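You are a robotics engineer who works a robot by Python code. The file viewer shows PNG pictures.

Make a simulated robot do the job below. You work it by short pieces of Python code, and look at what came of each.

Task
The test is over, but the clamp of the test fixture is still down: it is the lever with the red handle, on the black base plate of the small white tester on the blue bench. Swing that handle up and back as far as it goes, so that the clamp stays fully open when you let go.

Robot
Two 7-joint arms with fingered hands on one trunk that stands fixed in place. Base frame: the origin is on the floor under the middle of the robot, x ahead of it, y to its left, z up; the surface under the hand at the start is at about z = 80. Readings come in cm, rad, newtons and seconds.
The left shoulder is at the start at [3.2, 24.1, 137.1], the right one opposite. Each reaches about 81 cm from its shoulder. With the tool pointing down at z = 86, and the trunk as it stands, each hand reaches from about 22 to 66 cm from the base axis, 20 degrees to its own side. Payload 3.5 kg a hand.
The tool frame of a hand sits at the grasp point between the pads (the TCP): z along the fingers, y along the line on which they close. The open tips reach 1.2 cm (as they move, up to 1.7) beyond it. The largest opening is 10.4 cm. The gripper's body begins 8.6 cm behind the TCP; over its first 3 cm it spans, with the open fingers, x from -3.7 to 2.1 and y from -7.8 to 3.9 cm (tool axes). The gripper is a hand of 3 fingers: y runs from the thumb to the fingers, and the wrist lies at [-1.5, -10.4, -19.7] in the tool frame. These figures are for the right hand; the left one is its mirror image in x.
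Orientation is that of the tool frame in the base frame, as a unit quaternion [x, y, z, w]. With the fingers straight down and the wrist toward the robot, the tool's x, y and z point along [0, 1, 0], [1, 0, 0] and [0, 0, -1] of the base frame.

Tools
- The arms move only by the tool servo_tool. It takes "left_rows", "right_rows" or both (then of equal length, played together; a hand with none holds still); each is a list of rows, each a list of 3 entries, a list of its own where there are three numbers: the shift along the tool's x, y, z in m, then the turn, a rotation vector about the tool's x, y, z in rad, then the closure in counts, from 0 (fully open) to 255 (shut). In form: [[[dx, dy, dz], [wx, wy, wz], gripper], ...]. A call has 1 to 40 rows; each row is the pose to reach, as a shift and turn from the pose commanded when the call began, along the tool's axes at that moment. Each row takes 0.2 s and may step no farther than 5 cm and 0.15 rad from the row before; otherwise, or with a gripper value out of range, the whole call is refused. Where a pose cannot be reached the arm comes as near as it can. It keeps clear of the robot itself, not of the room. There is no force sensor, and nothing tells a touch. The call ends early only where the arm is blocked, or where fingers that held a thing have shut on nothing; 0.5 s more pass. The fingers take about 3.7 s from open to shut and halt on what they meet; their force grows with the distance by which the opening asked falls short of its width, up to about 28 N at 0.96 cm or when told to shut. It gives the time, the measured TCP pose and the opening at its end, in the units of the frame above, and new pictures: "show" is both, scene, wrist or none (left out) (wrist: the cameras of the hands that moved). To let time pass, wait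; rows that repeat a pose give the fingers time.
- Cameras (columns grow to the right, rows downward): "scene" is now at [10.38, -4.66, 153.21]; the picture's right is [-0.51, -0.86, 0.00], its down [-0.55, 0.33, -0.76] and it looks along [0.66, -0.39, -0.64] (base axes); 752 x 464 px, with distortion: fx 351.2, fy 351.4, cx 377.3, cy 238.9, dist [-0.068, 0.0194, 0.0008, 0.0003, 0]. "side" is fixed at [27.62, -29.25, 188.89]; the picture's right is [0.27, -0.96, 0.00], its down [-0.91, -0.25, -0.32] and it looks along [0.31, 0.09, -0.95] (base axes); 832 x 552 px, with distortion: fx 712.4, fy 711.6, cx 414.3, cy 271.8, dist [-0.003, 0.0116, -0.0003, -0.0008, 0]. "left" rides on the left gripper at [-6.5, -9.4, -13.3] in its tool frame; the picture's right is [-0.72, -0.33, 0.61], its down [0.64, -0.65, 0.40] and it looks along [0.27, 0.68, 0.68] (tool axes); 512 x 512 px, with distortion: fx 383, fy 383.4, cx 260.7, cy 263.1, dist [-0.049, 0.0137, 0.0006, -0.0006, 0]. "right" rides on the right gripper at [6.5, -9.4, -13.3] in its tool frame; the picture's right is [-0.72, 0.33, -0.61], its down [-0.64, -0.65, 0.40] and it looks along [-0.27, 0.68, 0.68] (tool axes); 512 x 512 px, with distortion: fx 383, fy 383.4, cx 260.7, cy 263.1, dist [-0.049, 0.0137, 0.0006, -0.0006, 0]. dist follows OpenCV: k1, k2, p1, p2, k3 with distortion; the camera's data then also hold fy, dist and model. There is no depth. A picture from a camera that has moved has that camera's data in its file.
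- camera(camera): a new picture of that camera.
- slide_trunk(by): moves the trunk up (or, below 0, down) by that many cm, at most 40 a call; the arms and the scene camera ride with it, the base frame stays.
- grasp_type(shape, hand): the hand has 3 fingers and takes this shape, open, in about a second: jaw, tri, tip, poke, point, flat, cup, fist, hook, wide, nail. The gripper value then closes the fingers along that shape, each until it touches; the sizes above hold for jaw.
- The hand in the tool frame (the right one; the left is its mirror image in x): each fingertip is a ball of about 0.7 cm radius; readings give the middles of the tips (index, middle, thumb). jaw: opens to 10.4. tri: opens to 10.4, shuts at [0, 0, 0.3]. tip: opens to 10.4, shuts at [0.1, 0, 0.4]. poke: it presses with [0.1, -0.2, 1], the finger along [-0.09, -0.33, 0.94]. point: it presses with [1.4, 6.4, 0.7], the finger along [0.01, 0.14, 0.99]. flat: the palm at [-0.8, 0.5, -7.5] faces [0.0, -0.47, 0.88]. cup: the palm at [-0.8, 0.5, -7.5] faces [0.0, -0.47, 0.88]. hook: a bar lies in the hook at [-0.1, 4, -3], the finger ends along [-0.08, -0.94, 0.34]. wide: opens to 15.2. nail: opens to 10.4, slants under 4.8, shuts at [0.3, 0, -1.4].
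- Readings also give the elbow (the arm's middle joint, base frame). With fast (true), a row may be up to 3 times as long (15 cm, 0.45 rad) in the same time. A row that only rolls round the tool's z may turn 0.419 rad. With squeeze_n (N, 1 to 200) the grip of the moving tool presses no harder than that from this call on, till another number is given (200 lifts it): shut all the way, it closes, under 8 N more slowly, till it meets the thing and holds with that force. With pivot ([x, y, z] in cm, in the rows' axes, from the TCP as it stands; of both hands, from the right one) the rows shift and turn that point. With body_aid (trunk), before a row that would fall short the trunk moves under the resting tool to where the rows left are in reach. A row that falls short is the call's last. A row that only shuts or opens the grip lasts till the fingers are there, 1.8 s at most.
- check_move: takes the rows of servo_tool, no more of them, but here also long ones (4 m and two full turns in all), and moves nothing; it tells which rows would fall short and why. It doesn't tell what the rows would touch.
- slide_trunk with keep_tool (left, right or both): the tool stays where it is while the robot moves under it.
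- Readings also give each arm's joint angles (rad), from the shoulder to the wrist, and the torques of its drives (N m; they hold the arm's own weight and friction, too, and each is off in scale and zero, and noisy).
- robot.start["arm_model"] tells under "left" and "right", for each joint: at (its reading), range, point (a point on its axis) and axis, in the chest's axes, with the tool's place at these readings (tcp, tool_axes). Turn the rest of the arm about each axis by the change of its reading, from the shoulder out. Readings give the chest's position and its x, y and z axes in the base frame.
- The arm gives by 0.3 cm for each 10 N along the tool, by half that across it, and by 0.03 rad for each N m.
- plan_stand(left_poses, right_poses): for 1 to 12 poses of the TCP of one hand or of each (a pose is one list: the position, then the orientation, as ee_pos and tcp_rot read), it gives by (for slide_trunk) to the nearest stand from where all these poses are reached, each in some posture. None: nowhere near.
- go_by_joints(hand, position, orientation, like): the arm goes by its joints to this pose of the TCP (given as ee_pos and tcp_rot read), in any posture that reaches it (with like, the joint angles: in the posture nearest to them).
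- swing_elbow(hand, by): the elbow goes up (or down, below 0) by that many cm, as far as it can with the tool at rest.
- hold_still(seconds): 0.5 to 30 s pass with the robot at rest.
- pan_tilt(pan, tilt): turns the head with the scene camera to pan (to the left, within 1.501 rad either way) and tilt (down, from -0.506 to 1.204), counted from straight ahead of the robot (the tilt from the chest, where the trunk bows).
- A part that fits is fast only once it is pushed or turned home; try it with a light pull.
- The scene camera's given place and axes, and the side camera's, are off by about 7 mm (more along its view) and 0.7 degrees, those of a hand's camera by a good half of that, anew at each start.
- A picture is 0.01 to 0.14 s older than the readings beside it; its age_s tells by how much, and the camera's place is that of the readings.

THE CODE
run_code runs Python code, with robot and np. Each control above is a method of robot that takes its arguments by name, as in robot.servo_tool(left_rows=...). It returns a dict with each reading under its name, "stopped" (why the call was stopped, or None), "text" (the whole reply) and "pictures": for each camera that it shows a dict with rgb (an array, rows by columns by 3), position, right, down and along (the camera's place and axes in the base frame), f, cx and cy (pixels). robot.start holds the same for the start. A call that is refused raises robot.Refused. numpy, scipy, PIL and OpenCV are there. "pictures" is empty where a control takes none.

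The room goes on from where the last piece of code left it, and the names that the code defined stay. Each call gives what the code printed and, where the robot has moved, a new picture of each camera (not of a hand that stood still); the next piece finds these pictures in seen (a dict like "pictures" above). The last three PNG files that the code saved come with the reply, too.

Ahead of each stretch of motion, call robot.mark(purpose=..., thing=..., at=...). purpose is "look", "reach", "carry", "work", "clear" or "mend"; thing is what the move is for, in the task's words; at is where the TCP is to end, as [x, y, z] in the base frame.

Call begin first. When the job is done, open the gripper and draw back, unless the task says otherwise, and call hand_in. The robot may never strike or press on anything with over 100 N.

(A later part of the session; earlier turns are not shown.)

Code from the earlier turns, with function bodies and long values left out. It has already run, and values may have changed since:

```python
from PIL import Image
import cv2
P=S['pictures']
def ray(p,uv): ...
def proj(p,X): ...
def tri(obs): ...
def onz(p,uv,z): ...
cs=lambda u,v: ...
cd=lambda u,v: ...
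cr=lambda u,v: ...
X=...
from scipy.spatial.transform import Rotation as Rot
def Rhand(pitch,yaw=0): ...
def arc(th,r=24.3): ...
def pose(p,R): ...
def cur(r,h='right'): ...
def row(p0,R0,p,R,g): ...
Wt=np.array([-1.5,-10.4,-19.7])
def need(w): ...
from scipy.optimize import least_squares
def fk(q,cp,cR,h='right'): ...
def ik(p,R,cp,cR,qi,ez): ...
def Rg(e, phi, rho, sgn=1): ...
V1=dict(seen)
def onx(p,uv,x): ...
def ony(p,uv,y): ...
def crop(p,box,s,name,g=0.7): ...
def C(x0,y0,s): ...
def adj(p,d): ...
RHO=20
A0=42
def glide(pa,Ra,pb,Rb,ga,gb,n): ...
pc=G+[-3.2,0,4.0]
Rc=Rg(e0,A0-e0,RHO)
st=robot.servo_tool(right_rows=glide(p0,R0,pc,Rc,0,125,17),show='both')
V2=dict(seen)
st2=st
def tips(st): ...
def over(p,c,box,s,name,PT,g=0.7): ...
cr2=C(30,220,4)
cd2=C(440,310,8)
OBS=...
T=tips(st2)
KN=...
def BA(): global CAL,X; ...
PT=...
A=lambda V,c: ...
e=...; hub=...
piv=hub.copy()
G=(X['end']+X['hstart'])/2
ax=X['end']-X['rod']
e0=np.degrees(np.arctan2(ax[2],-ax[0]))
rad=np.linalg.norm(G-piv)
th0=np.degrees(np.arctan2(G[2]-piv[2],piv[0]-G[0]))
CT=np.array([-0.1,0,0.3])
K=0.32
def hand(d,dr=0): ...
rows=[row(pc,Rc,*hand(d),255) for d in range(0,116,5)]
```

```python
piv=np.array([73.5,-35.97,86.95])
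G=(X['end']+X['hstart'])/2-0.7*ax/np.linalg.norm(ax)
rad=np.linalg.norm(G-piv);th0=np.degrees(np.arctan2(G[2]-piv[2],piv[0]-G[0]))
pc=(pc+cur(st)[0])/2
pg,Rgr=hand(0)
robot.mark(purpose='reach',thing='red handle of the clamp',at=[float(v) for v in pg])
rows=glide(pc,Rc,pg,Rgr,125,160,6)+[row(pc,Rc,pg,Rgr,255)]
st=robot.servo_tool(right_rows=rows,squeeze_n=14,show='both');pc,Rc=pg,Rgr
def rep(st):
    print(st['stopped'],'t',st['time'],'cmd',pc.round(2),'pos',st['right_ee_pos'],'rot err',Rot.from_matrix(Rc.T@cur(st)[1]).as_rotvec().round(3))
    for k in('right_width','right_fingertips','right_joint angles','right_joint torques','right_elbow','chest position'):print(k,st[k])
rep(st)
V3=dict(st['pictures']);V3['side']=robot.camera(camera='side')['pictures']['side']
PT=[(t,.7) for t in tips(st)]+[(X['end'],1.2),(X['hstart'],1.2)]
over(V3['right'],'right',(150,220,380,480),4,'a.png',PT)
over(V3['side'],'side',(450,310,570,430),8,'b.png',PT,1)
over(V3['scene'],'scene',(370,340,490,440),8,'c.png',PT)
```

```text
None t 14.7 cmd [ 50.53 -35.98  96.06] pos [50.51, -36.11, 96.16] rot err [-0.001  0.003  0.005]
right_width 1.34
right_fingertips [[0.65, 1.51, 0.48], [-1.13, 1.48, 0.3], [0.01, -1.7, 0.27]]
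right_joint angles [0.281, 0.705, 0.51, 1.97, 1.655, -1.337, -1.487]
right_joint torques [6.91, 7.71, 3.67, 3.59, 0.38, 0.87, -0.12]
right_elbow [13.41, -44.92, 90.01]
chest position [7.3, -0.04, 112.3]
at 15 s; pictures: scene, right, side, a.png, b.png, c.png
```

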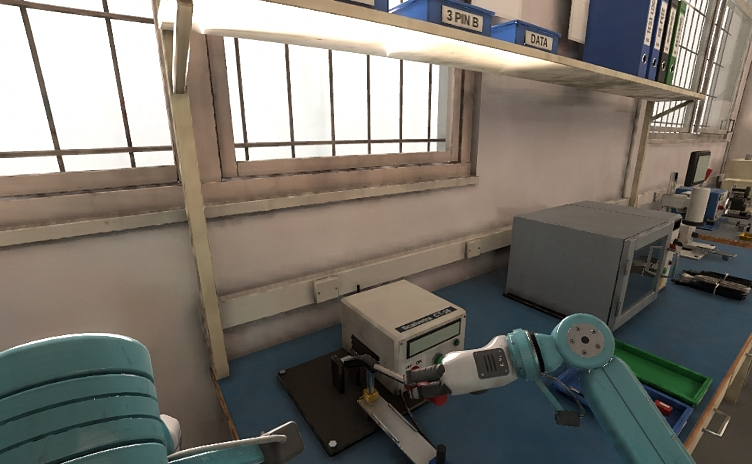

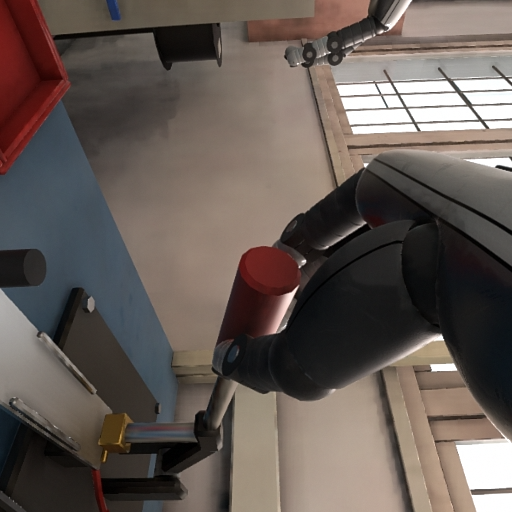

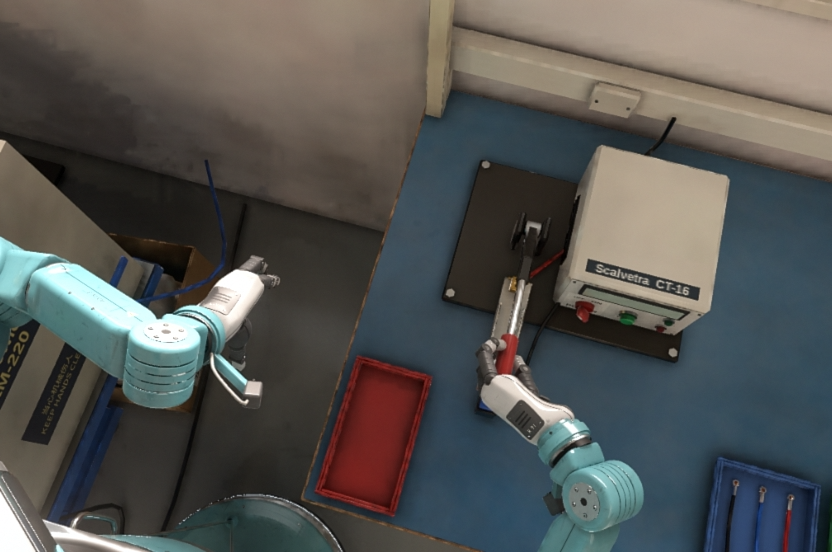

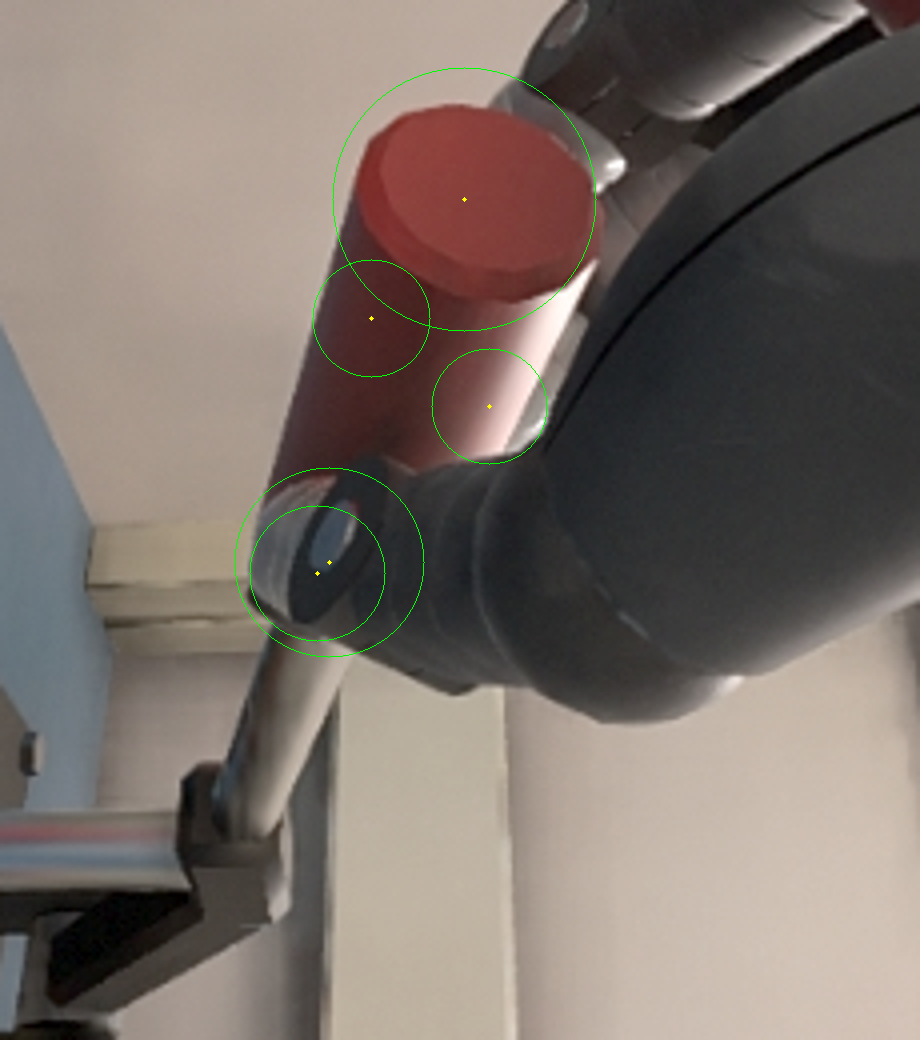

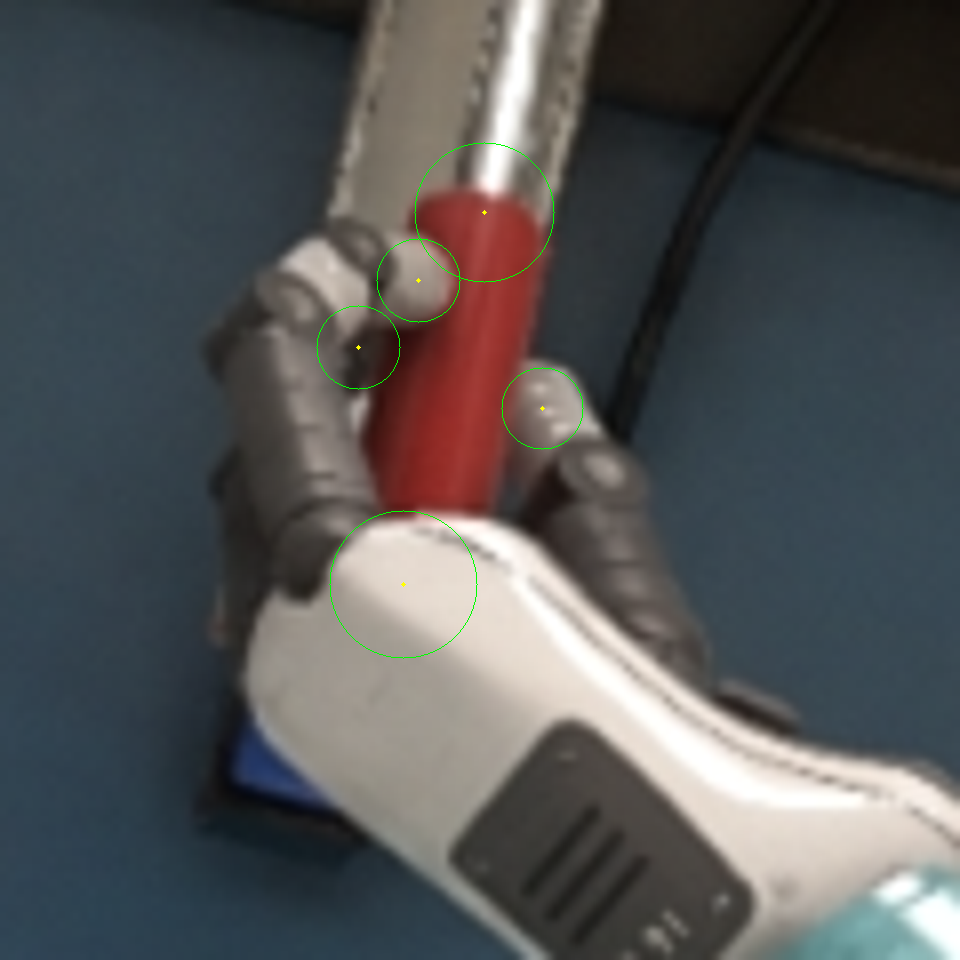

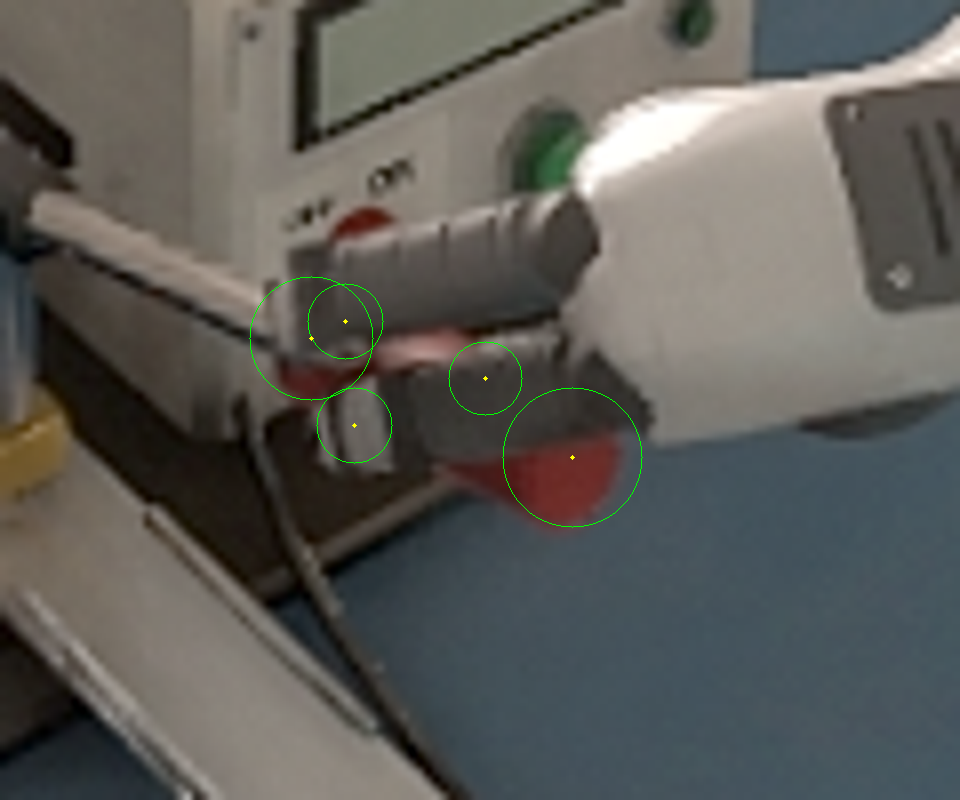

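```python
def lev(n,d):
    return piv+Rot.from_euler('y',d,degrees=True).apply(X[n]-piv)
def swing(ds,g=255,**kw):
    global pc,Rc,st
    rows=[row(pc,Rc,*hand(d),g) for d in ds]
    st=robot.servo_tool(right_rows=rows,show='both',**kw);pc,Rc=hand(ds[-1]);rep(st)
def look(d):
    V={c:robot.camera(camera=c)['pictures'][c] for c in('scene','side','right')}
    PT=[(t,.7) for t in tips(st)]+[(lev('end',d),1.2),(lev('hstart',d),1.2),(lev('rod',d),.5),(piv,1.1),(X['bolt'],.5),(X['boltB'],.5)]
    over(V['right'],'right',(0,150,400,512),2,'a.png',PT)
    for c,n,h,s in(('side','b.png',110,4),('scene','c.png',75,6)):
        u,v=proj(A(V,c),(lev('end',d)+piv)/2)[0].astype(int)
        over(V[c],c,(u-h,v-h,u+h,v+h),s,n,PT,.8)
    return V
robot.mark(purpose='work',thing='red handle of the clamp',at=[float(v) for v in hand(95)[0]])
swing([1,2.5,4.5,7,10,13,16,19.5,23,26.5,30,33.5,37,40])
V4=look(40)
```

```text
None t 17.9 cmd [ 61.6  -35.89 108.48] pos [61.47, -35.91, 108.62] rot err [-0.001  0.006 -0.   ]
right_width 1.38
right_fingertips [[0.58, 1.45, 0.46], [-1.05, 1.48, 0.36], [-0.07, -1.65, 0.34]]
right_joint angles [0.852, 0.826, 0.059, 1.885, 1.229, -1.189, -1.194]
right_joint torques [10.07, 5.38, 3.44, 1.97, -0.43, 0.9, -0.32]
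right_elbow [23.84, -46.39, 97.19]
chest position [7.32, -0.01, 112.24]
at 18 s; pictures: scene, right, side, a.png, b.png, c.png
```

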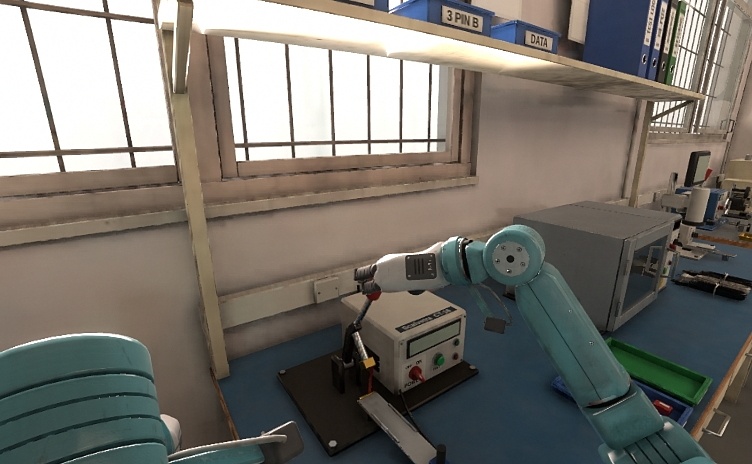

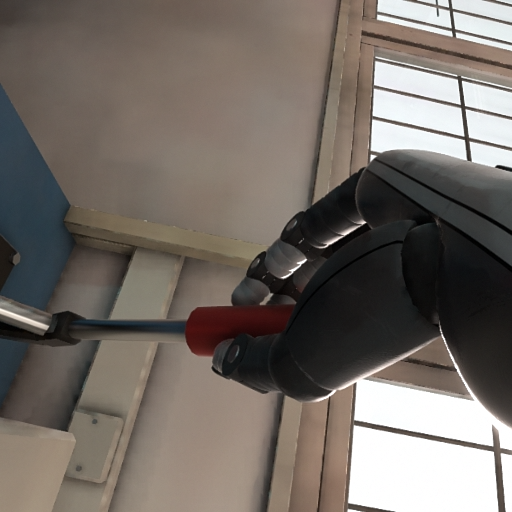

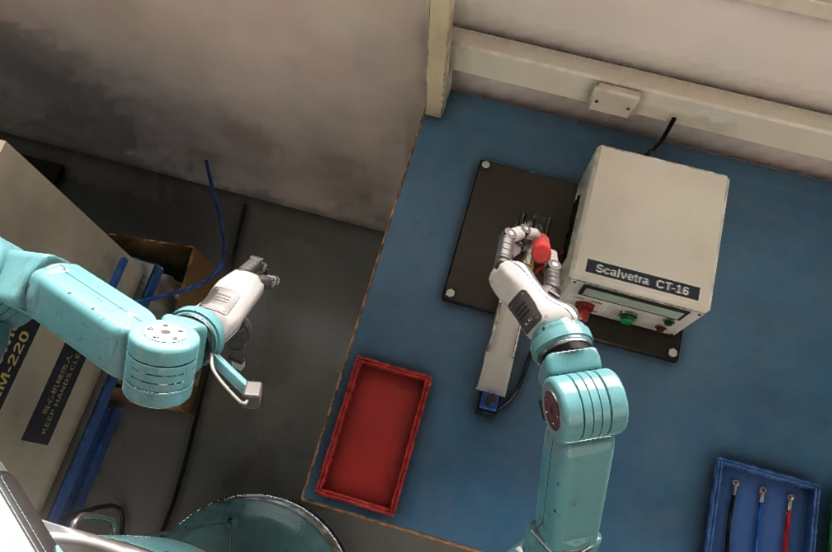

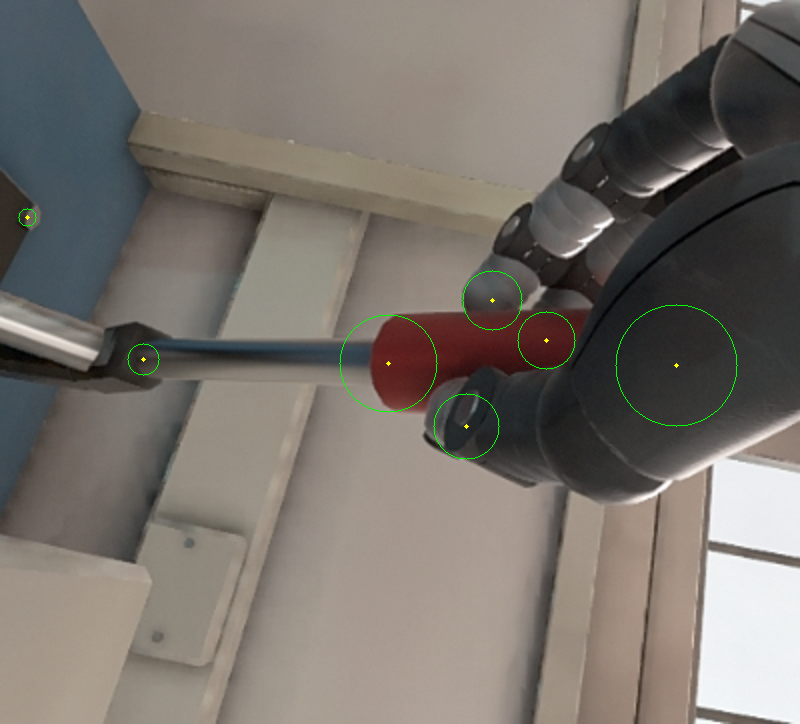

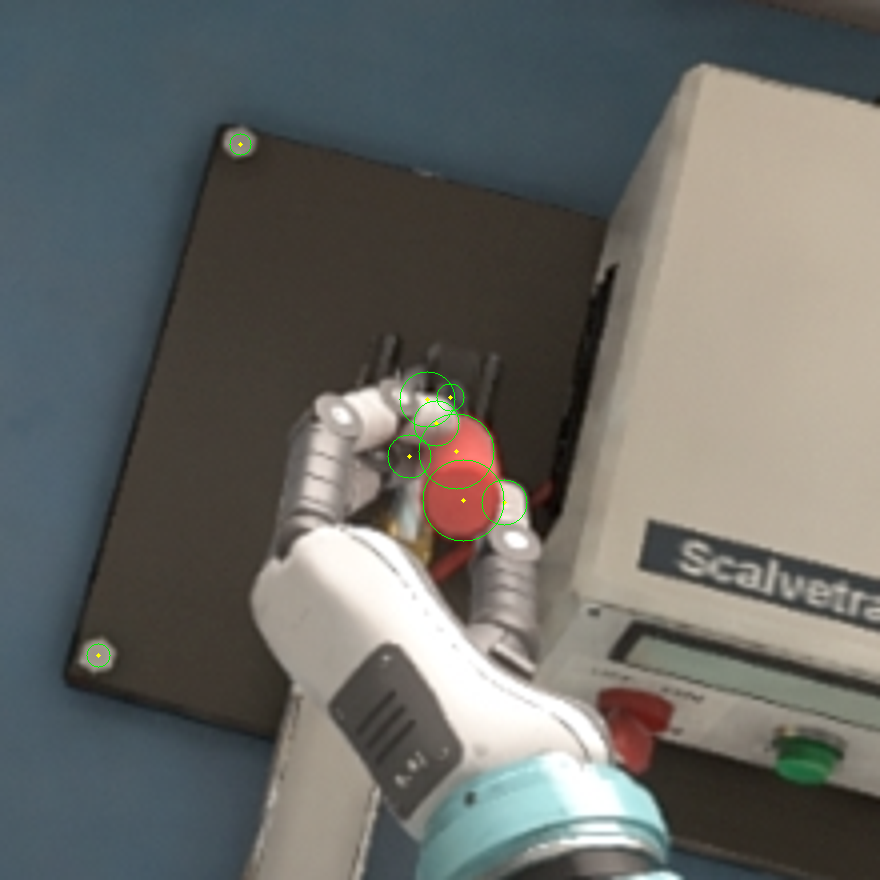

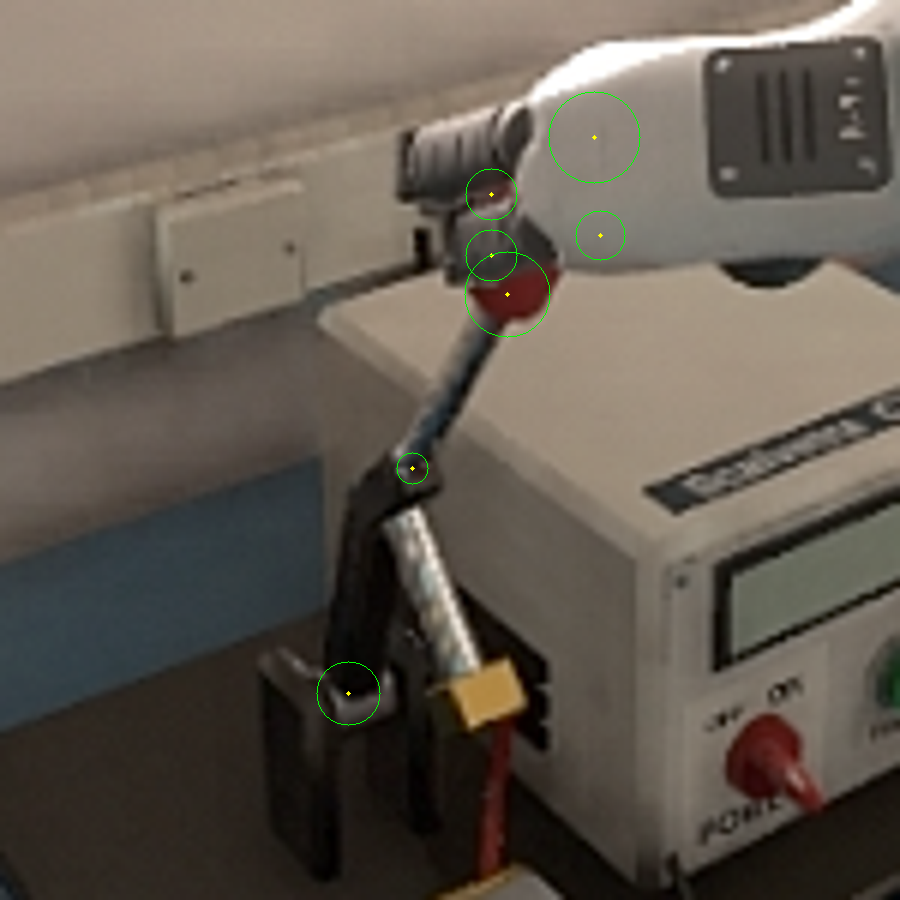

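```python
swing([42,45,48.5,52,55.5,59,62.5,66,69,72,74.5,76])
V5=look(76)
```

```text
stopped in row 12 (right hand): the arm was blocked; the commanded pose is now the measured one t 21.5 cmd [ 76.43 -35.86 111.13] pos [74.46, -36.87, 111.18] rot err [-0.026 -0.008  0.   ]
right_width 1.29
right_fingertips [[0.55, 0.82, 0.38], [-1.06, 1.29, 0.32], [0.13, -1.18, 0.2]]
right_joint angles [1.227, 0.66, -0.264, 1.407, 1.026, -0.981, -1.578]
right_joint torques [15.54, 0.45, 3.2, 4.72, 0.62, 1.17, -0.04]
right_elbow [31.39, -42.01, 101.33]
chest position [7.39, -0.02, 112.07]
at 22 s; pictures: scene, right, side, a.png, b.png, c.png
```

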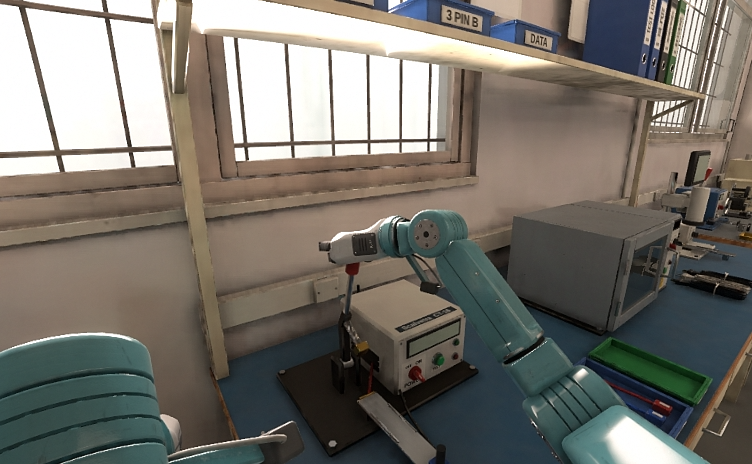

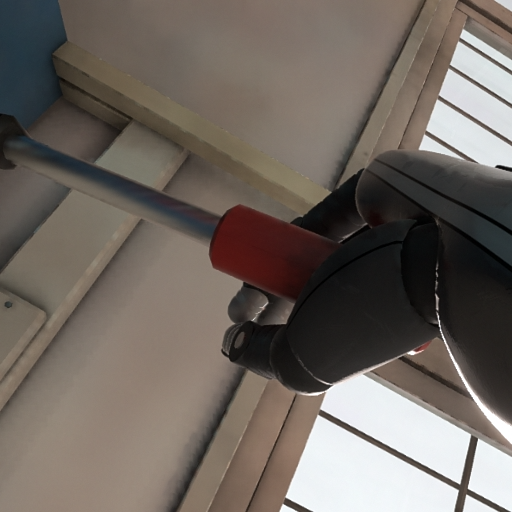

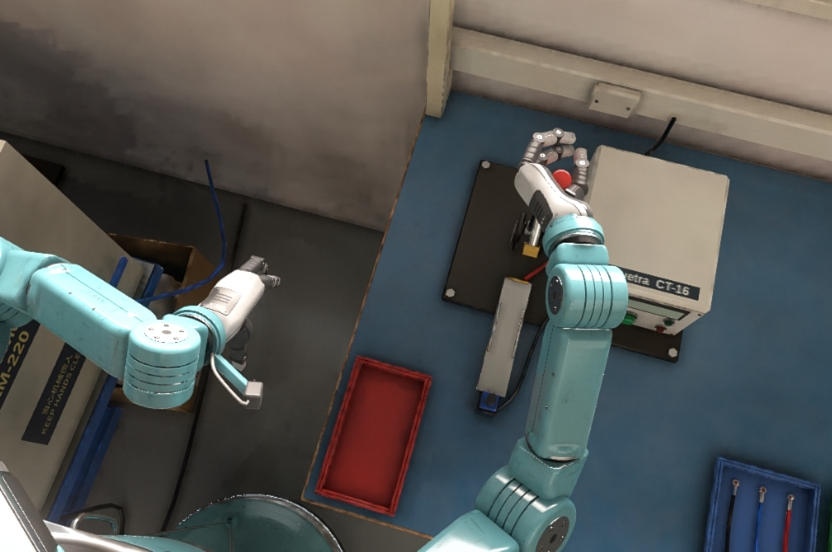

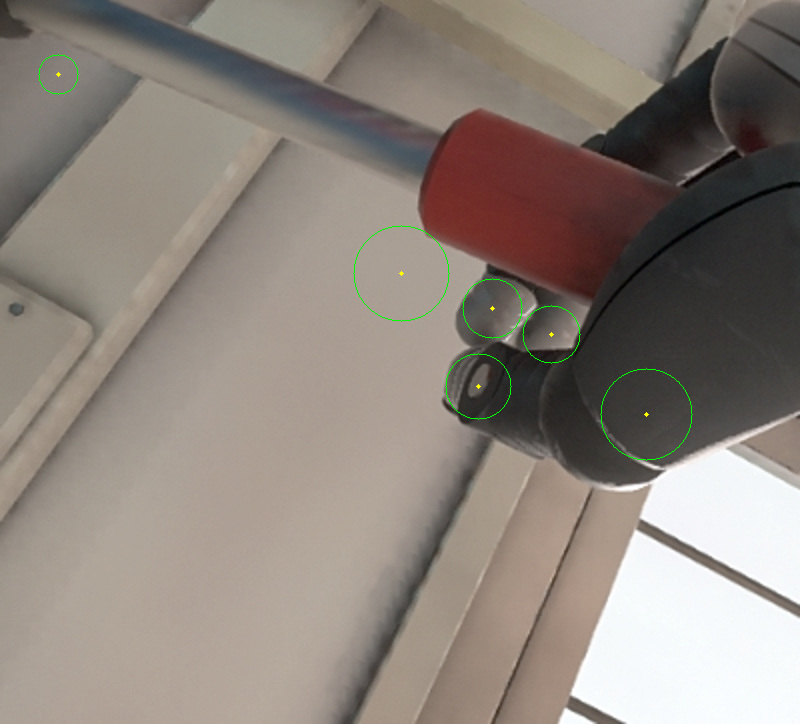

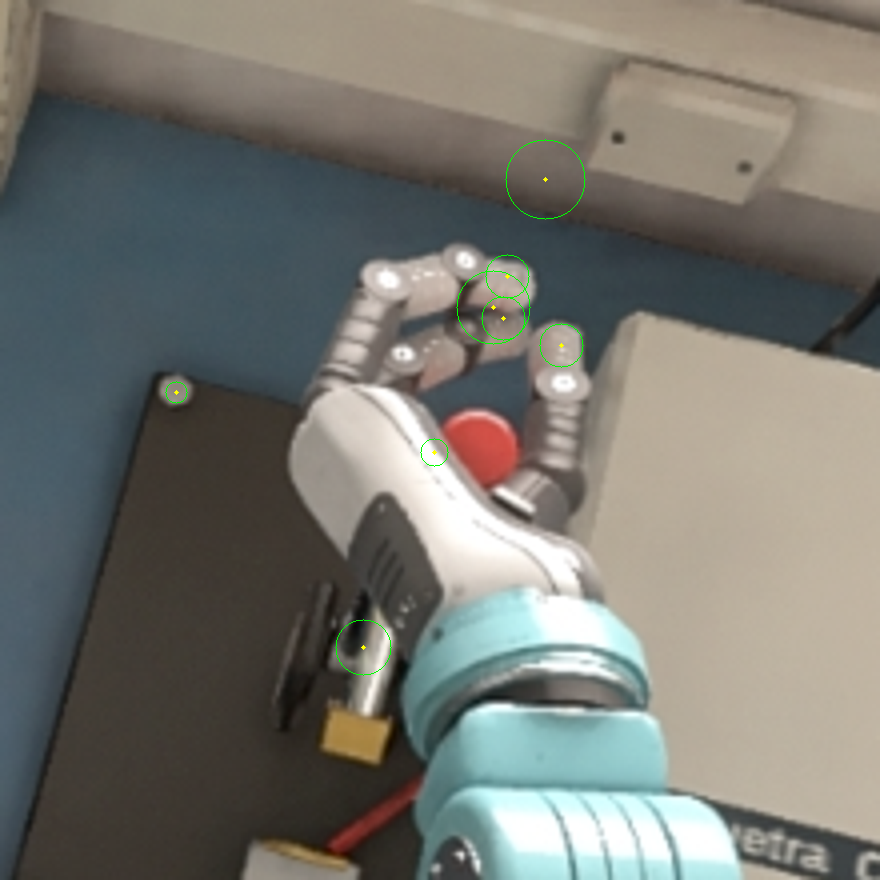

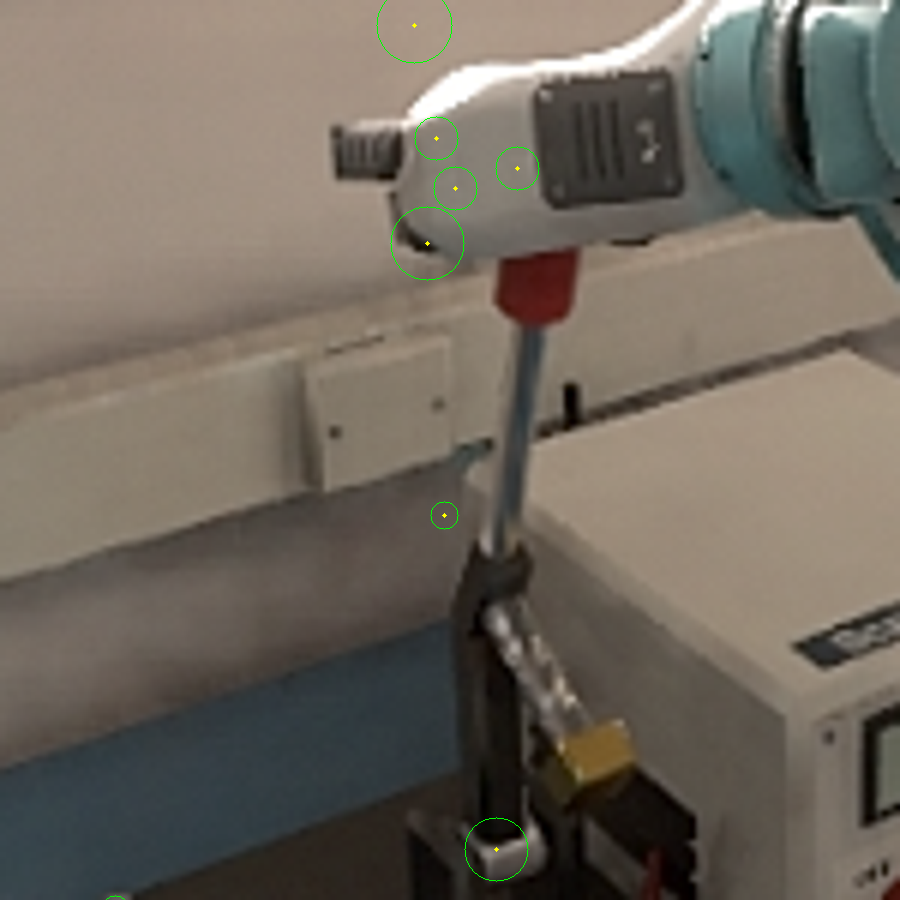

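```python
print(st['text'])
def redend(V,box):
    a=V['side']['rgb'].astype(int)[box[1]:box[3],box[0]:box[2]]
    return a
u,v=proj(A(V5,'side'),(lev('end',76)+piv)/2)[0].astype(int)
uv=C(u-110,v-110,4)(480,449)
ds=np.arange(40,80,.25)
er=[np.linalg.norm(proj(A(V5,'side'),lev('end',d))[0]-uv) for d in ds];D=ds[np.argmin(er)];print('angle',D,min(er),uv)
pc,Rc=cur(st)
print('handle in tool',Rc.T@(lev('end',D)-pc),Rc.T@(lev('hstart',D)-pc))
for nm,b in {'bolt':(435,280,465,305),'boltB':(475,155,500,180),'label':(640,265,715,340),'boltFR':(660,340,690,366),'part':(472,385,505,420)}.items():
    g=lambda V:cv2.cvtColor(V['side']['rgb'],cv2.COLOR_RGB2GRAY).astype(np.float32)[b[1]:b[3],b[0]:b[2]]
    print(nm,np.round(cv2.phaseCorrelate(g(V4),g(V5))[0],2),np.round(cv2.phaseCorrelate(g(P),g(V5))[0],2))
```

```text
time: 21.5
left_ee_pos: [45.17, -3.37, 100.73]
left_tcp_rot: [0.707, 0.707, 0.0, 0.001]
left_width: 10.35
left_shape: jaw
left_fingertips: [[-0.61, 5.87, 0.32], [1.08, 5.86, 0.4], [-0.05, -5.83, 0.2]]
left_joint angles: [1.717, 0.089, -1.225, 1.95, 0.951, -2.011, 1.592]
left_joint torques: [11.85, -0.04, 5.42, -0.51, -0.49, 0.14, 0.08]
left_elbow: [39.63, 23.99, 111.06]
right_ee_pos: [74.46, -36.87, 111.18]
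right_tcp_rot: [0.128, 0.794, -0.098, 0.586]
right_width: 1.29
right_shape: jaw
right_fingertips: [[0.55, 0.82, 0.38], [-1.06, 1.29, 0.32], [0.13, -1.18, 0.2]]
right_joint angles: [1.227, 0.66, -0.264, 1.407, 1.026, -0.981, -1.578]
right_joint torques: [15.54, 0.45, 3.2, 4.72, 0.62, 1.17, -0.04]
right_elbow: [31.39, -42.01, 101.33]
right joints allow a turn about the tool's z of: [1.745, -3.316]
trunk travel left (down, up): [-21.6, 53.8]
chest position: [7.39, -0.02, 112.07]
chest axes: [[0.979, 0.0002, -0.2039], [0.0, 1.0, 0.0006], [0.2039, -0.0006, 0.979]]
head pan, tilt: [-0.62, 0.295]
stopped in row 12 (right hand): the arm was blocked; the commanded pose is now the measured one
angle 57.75 0.3838859461566209 (np.float64(561.625), np.float64(178.875))
handle in tool [-1.77060958 -1.29843798 -7.44122234] [ 4.29975683 -0.60583676 -3.59807602]
bolt [0.07 0.48] [-0.01  0.7 ]
boltB [0.57 0.49] [0.55 0.45]
label [0.46 0.52] [0.51 0.49]
boltFR [0.05 0.65] [0.03 0.58]
part [-0.03  0.05] [-0.03  0.13]
at 22 s; pictures: none, as the robot has not moved
```

```python
pend=pc+Rc@np.array([0,-1,-20.])
robot.mark(purpose='clear',thing='red handle of the clamp',at=[float(v) for v in pend])
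zs=[.1,.25,.45,.7,1,1.35,1.75,2.2,2.6,3.0]
rows=[[[0,-z*.0015,-z/100],[0,0,0],60] for z in zs]
st=robot.servo_tool(right_rows=rows,show='both');pc=pc+Rc@np.array(rows[-1][0])*100;rep(st)
V6=look(D)
```

```text
None t 25.2 cmd [ 71.6  -36.38 112.06] pos [71.58, -36.29, 111.95] rot err [0.011 0.001 0.001]
right_width 7.89
right_fingertips [[0.64, 4.65, 0.4], [-0.98, 4.65, 0.41], [-0.01, -4.85, 0.26]]
right_joint angles [1.169, 0.71, -0.239, 1.569, 0.993, -1.031, -1.456]
right_joint torques [14.56, 3.5, 4.18, 3.43, 0.15, 0.81, -0.1]
right_elbow [29.95, -43.23, 100.81]
chest position [7.29, -0.08, 112.24]
at 25 s; pictures: scene, right, side, a.png, b.png, c.png
```

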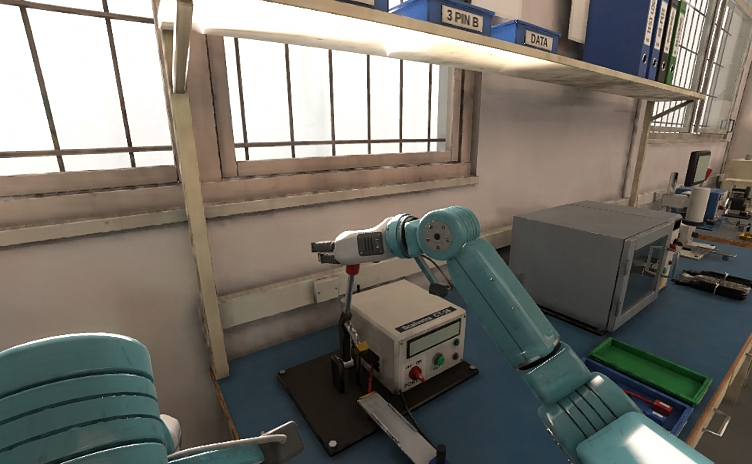

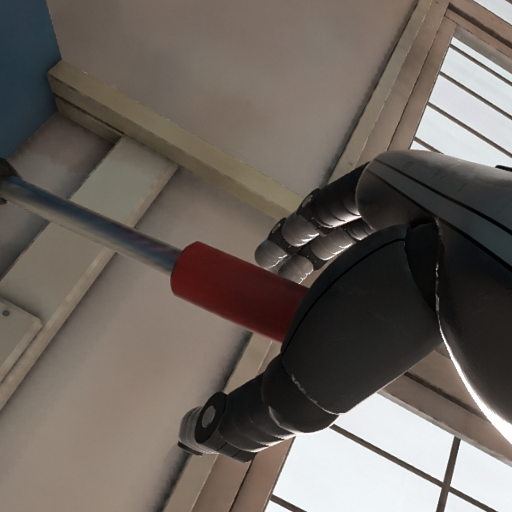

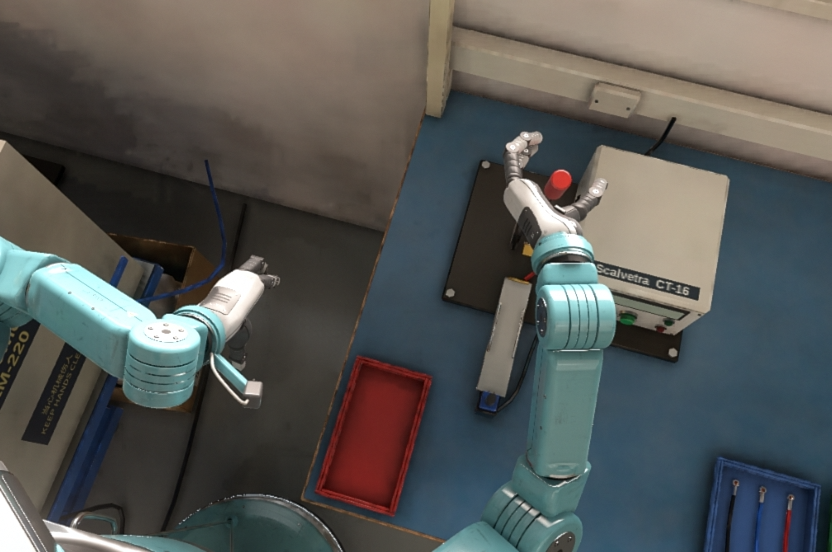

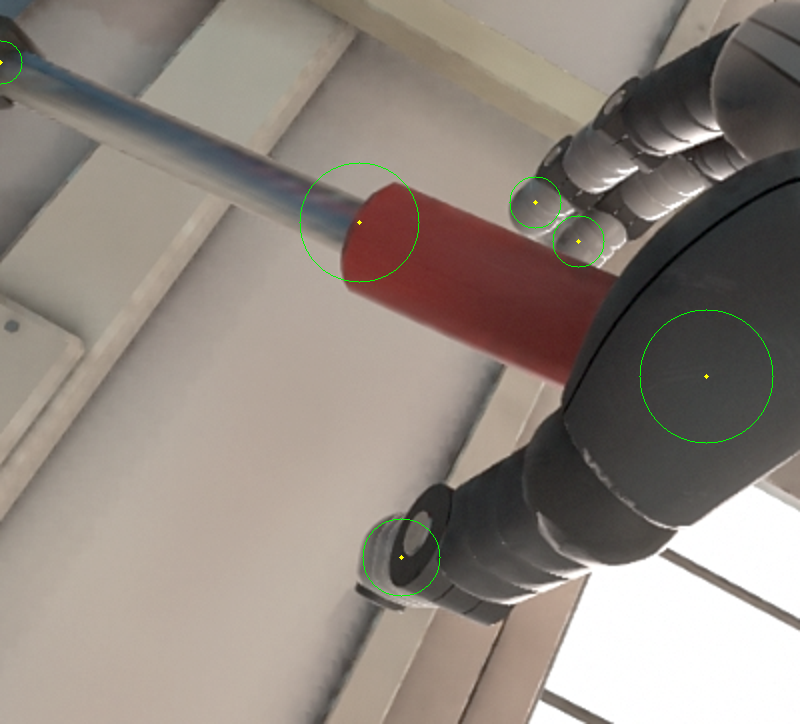

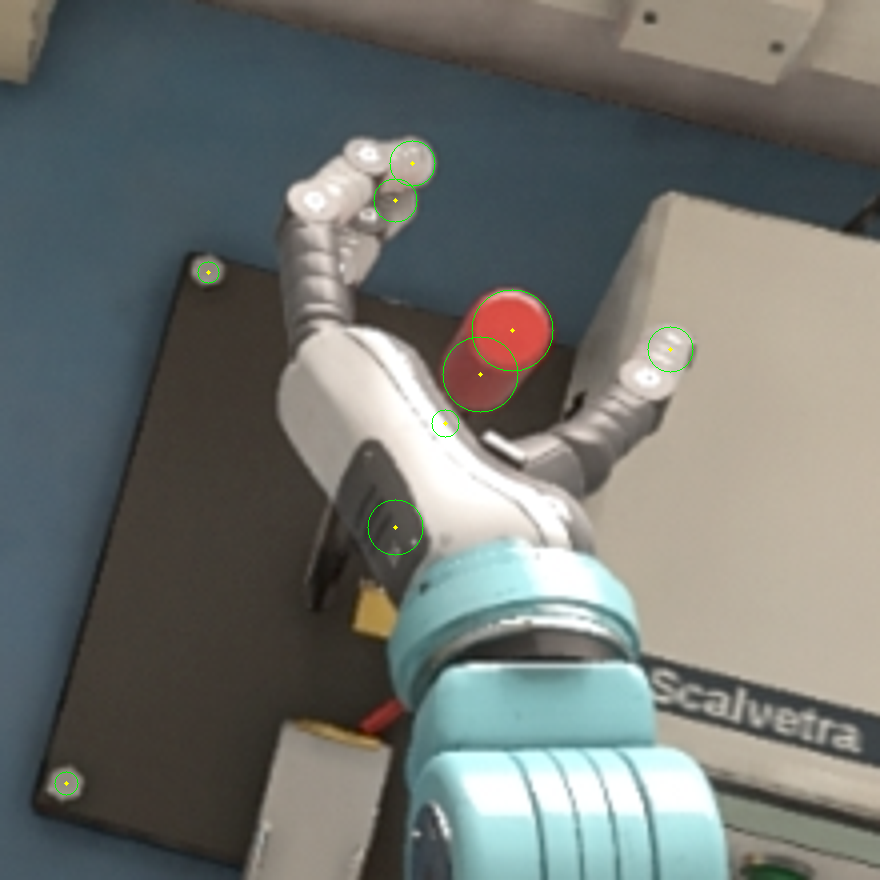

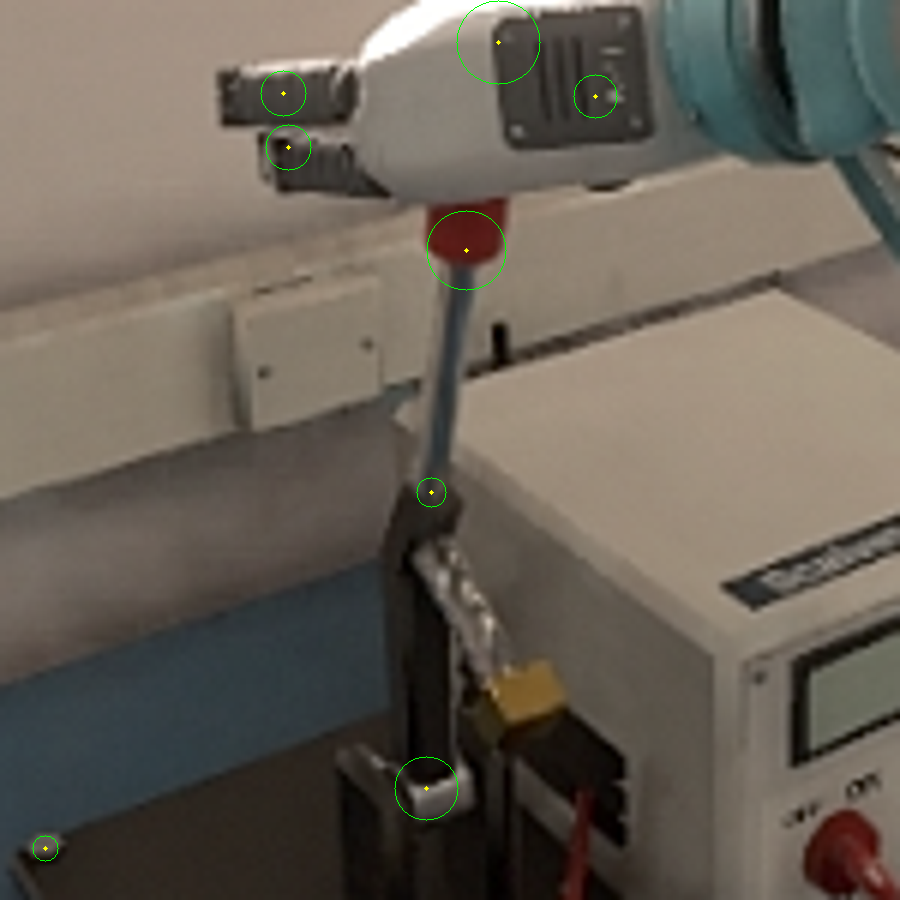

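```python
st=robot.servo_tool(right_rows=glide(pc,Rc,pend,Rc,55,0,9),show='both');pc=pend;rep(st)
V7=look(D)
for V in (V6,V7):
    a=V['side']['rgb'].astype(int)[160:205,535:580]
    m=(a[...,0]>150)&(a[...,0]>1.9*a[...,1]);yy,xx=np.nonzero(m);print(xx.mean()+535,yy.mean()+160,yy.min()+160,m.sum())
a=V5['side']['rgb'].astype(int)[160:205,535:580];m=(a[...,0]>150)&(a[...,0]>1.9*a[...,1]);print('pressed',np.nonzero(m)[0].min()+160)
im=np.hstack([V1['scene']['rgb'][270:464,270:490],V7['scene']['rgb'][270:464,270:490]])
Image.fromarray(im).resize((1320,582),Image.BICUBIC).save('a.png')
```

```text
None t 27.4 cmd [ 56.03 -31.7  117.06] pos [56.12, -31.53, 116.99] rot err [0.011 0.001 0.001]
right_width 9.93
right_fingertips [[0.59, 5.83, 0.29], [-1.08, 5.87, 0.4], [0.02, -5.9, 0.17]]
right_joint angles [1.042, 0.901, -0.058, 2.222, 1.016, -1.347, -0.988]
right_joint torques [9.66, 3.83, 3.54, 0.66, -0.33, 0.85, -0.08]
right_elbow [24.96, -47.7, 101.42]
chest position [7.3, -0.08, 112.19]
560.7060931899641 179.51971326164875 171 279
560.8450704225352 179.67605633802816 171 284
pressed 171
at 27 s; pictures: scene, right, side, b.png, c.png, a.png
```

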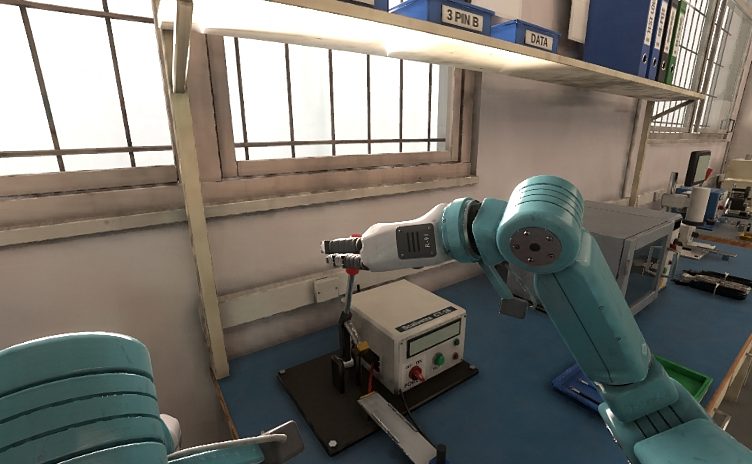

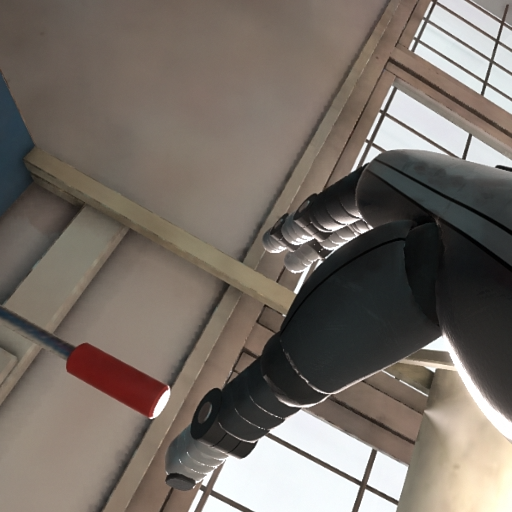

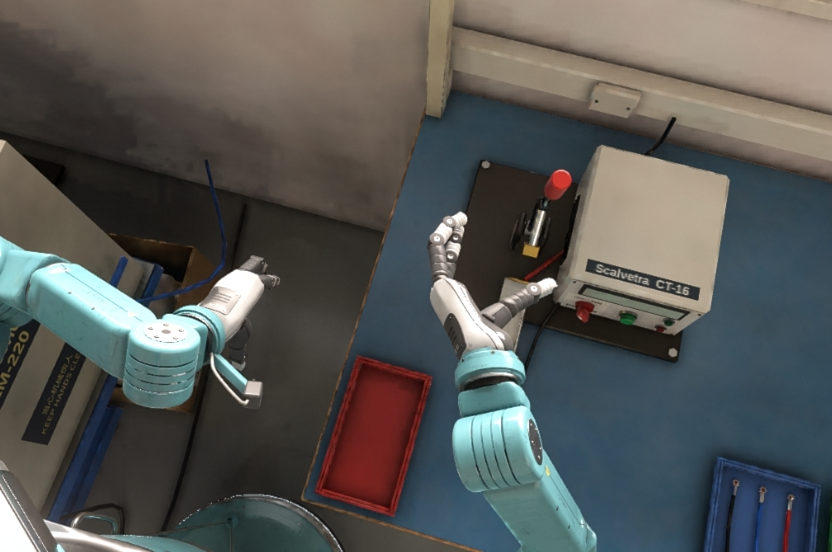

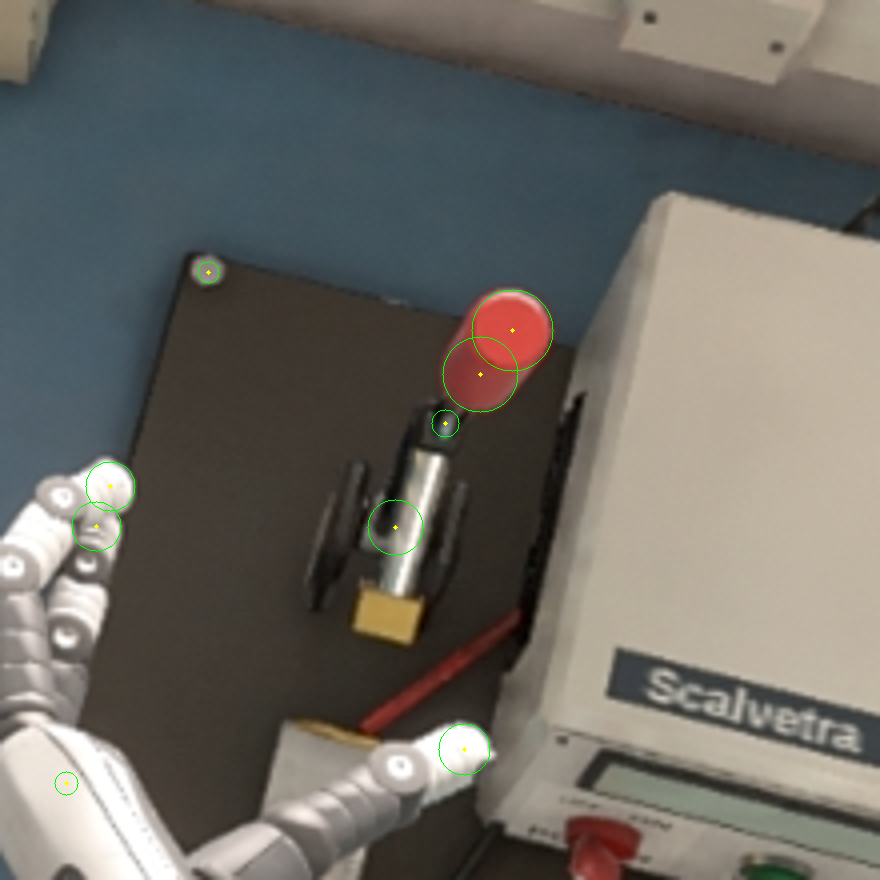

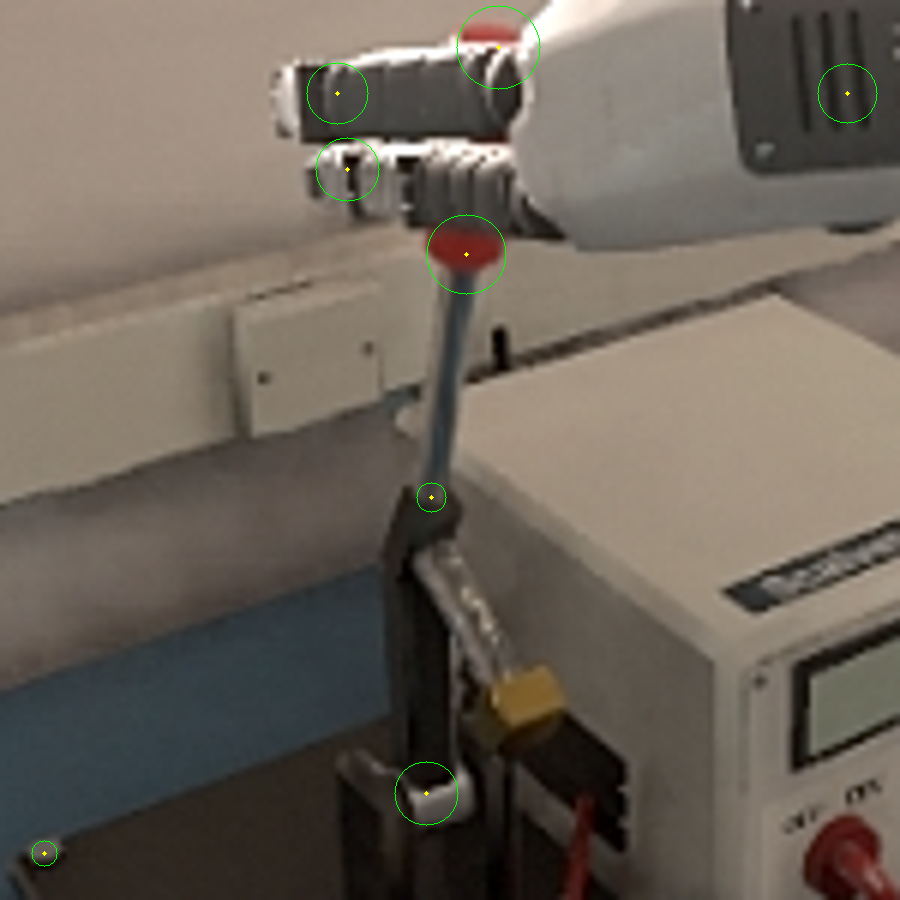

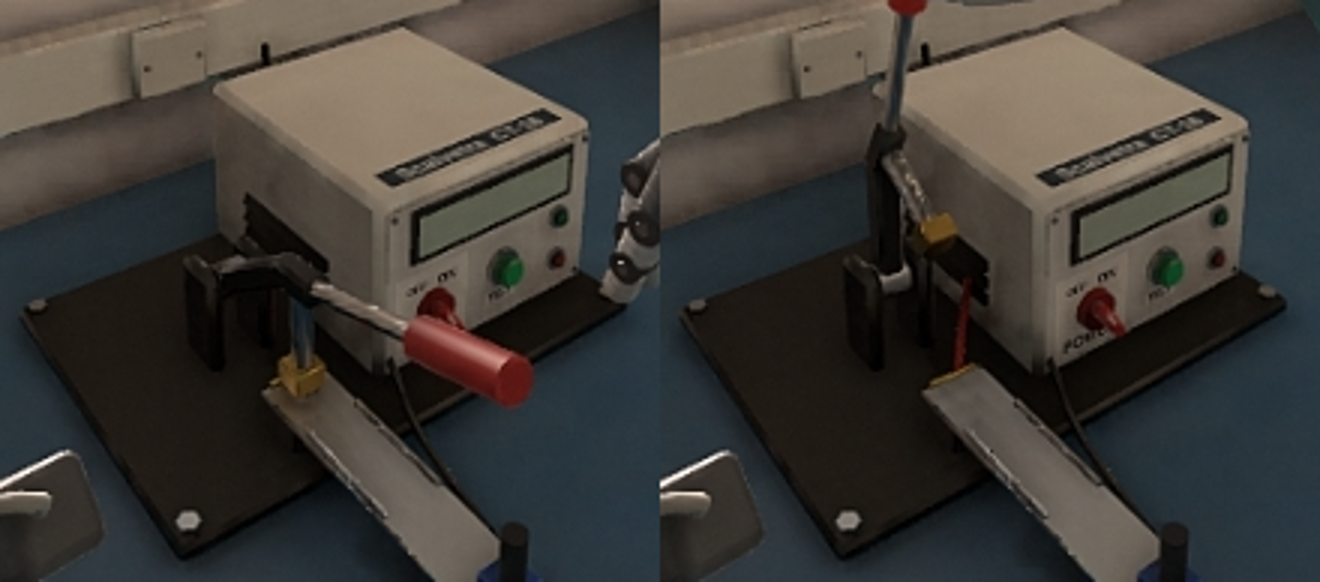

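Request:
hand_in()

```text
Handed in.
```

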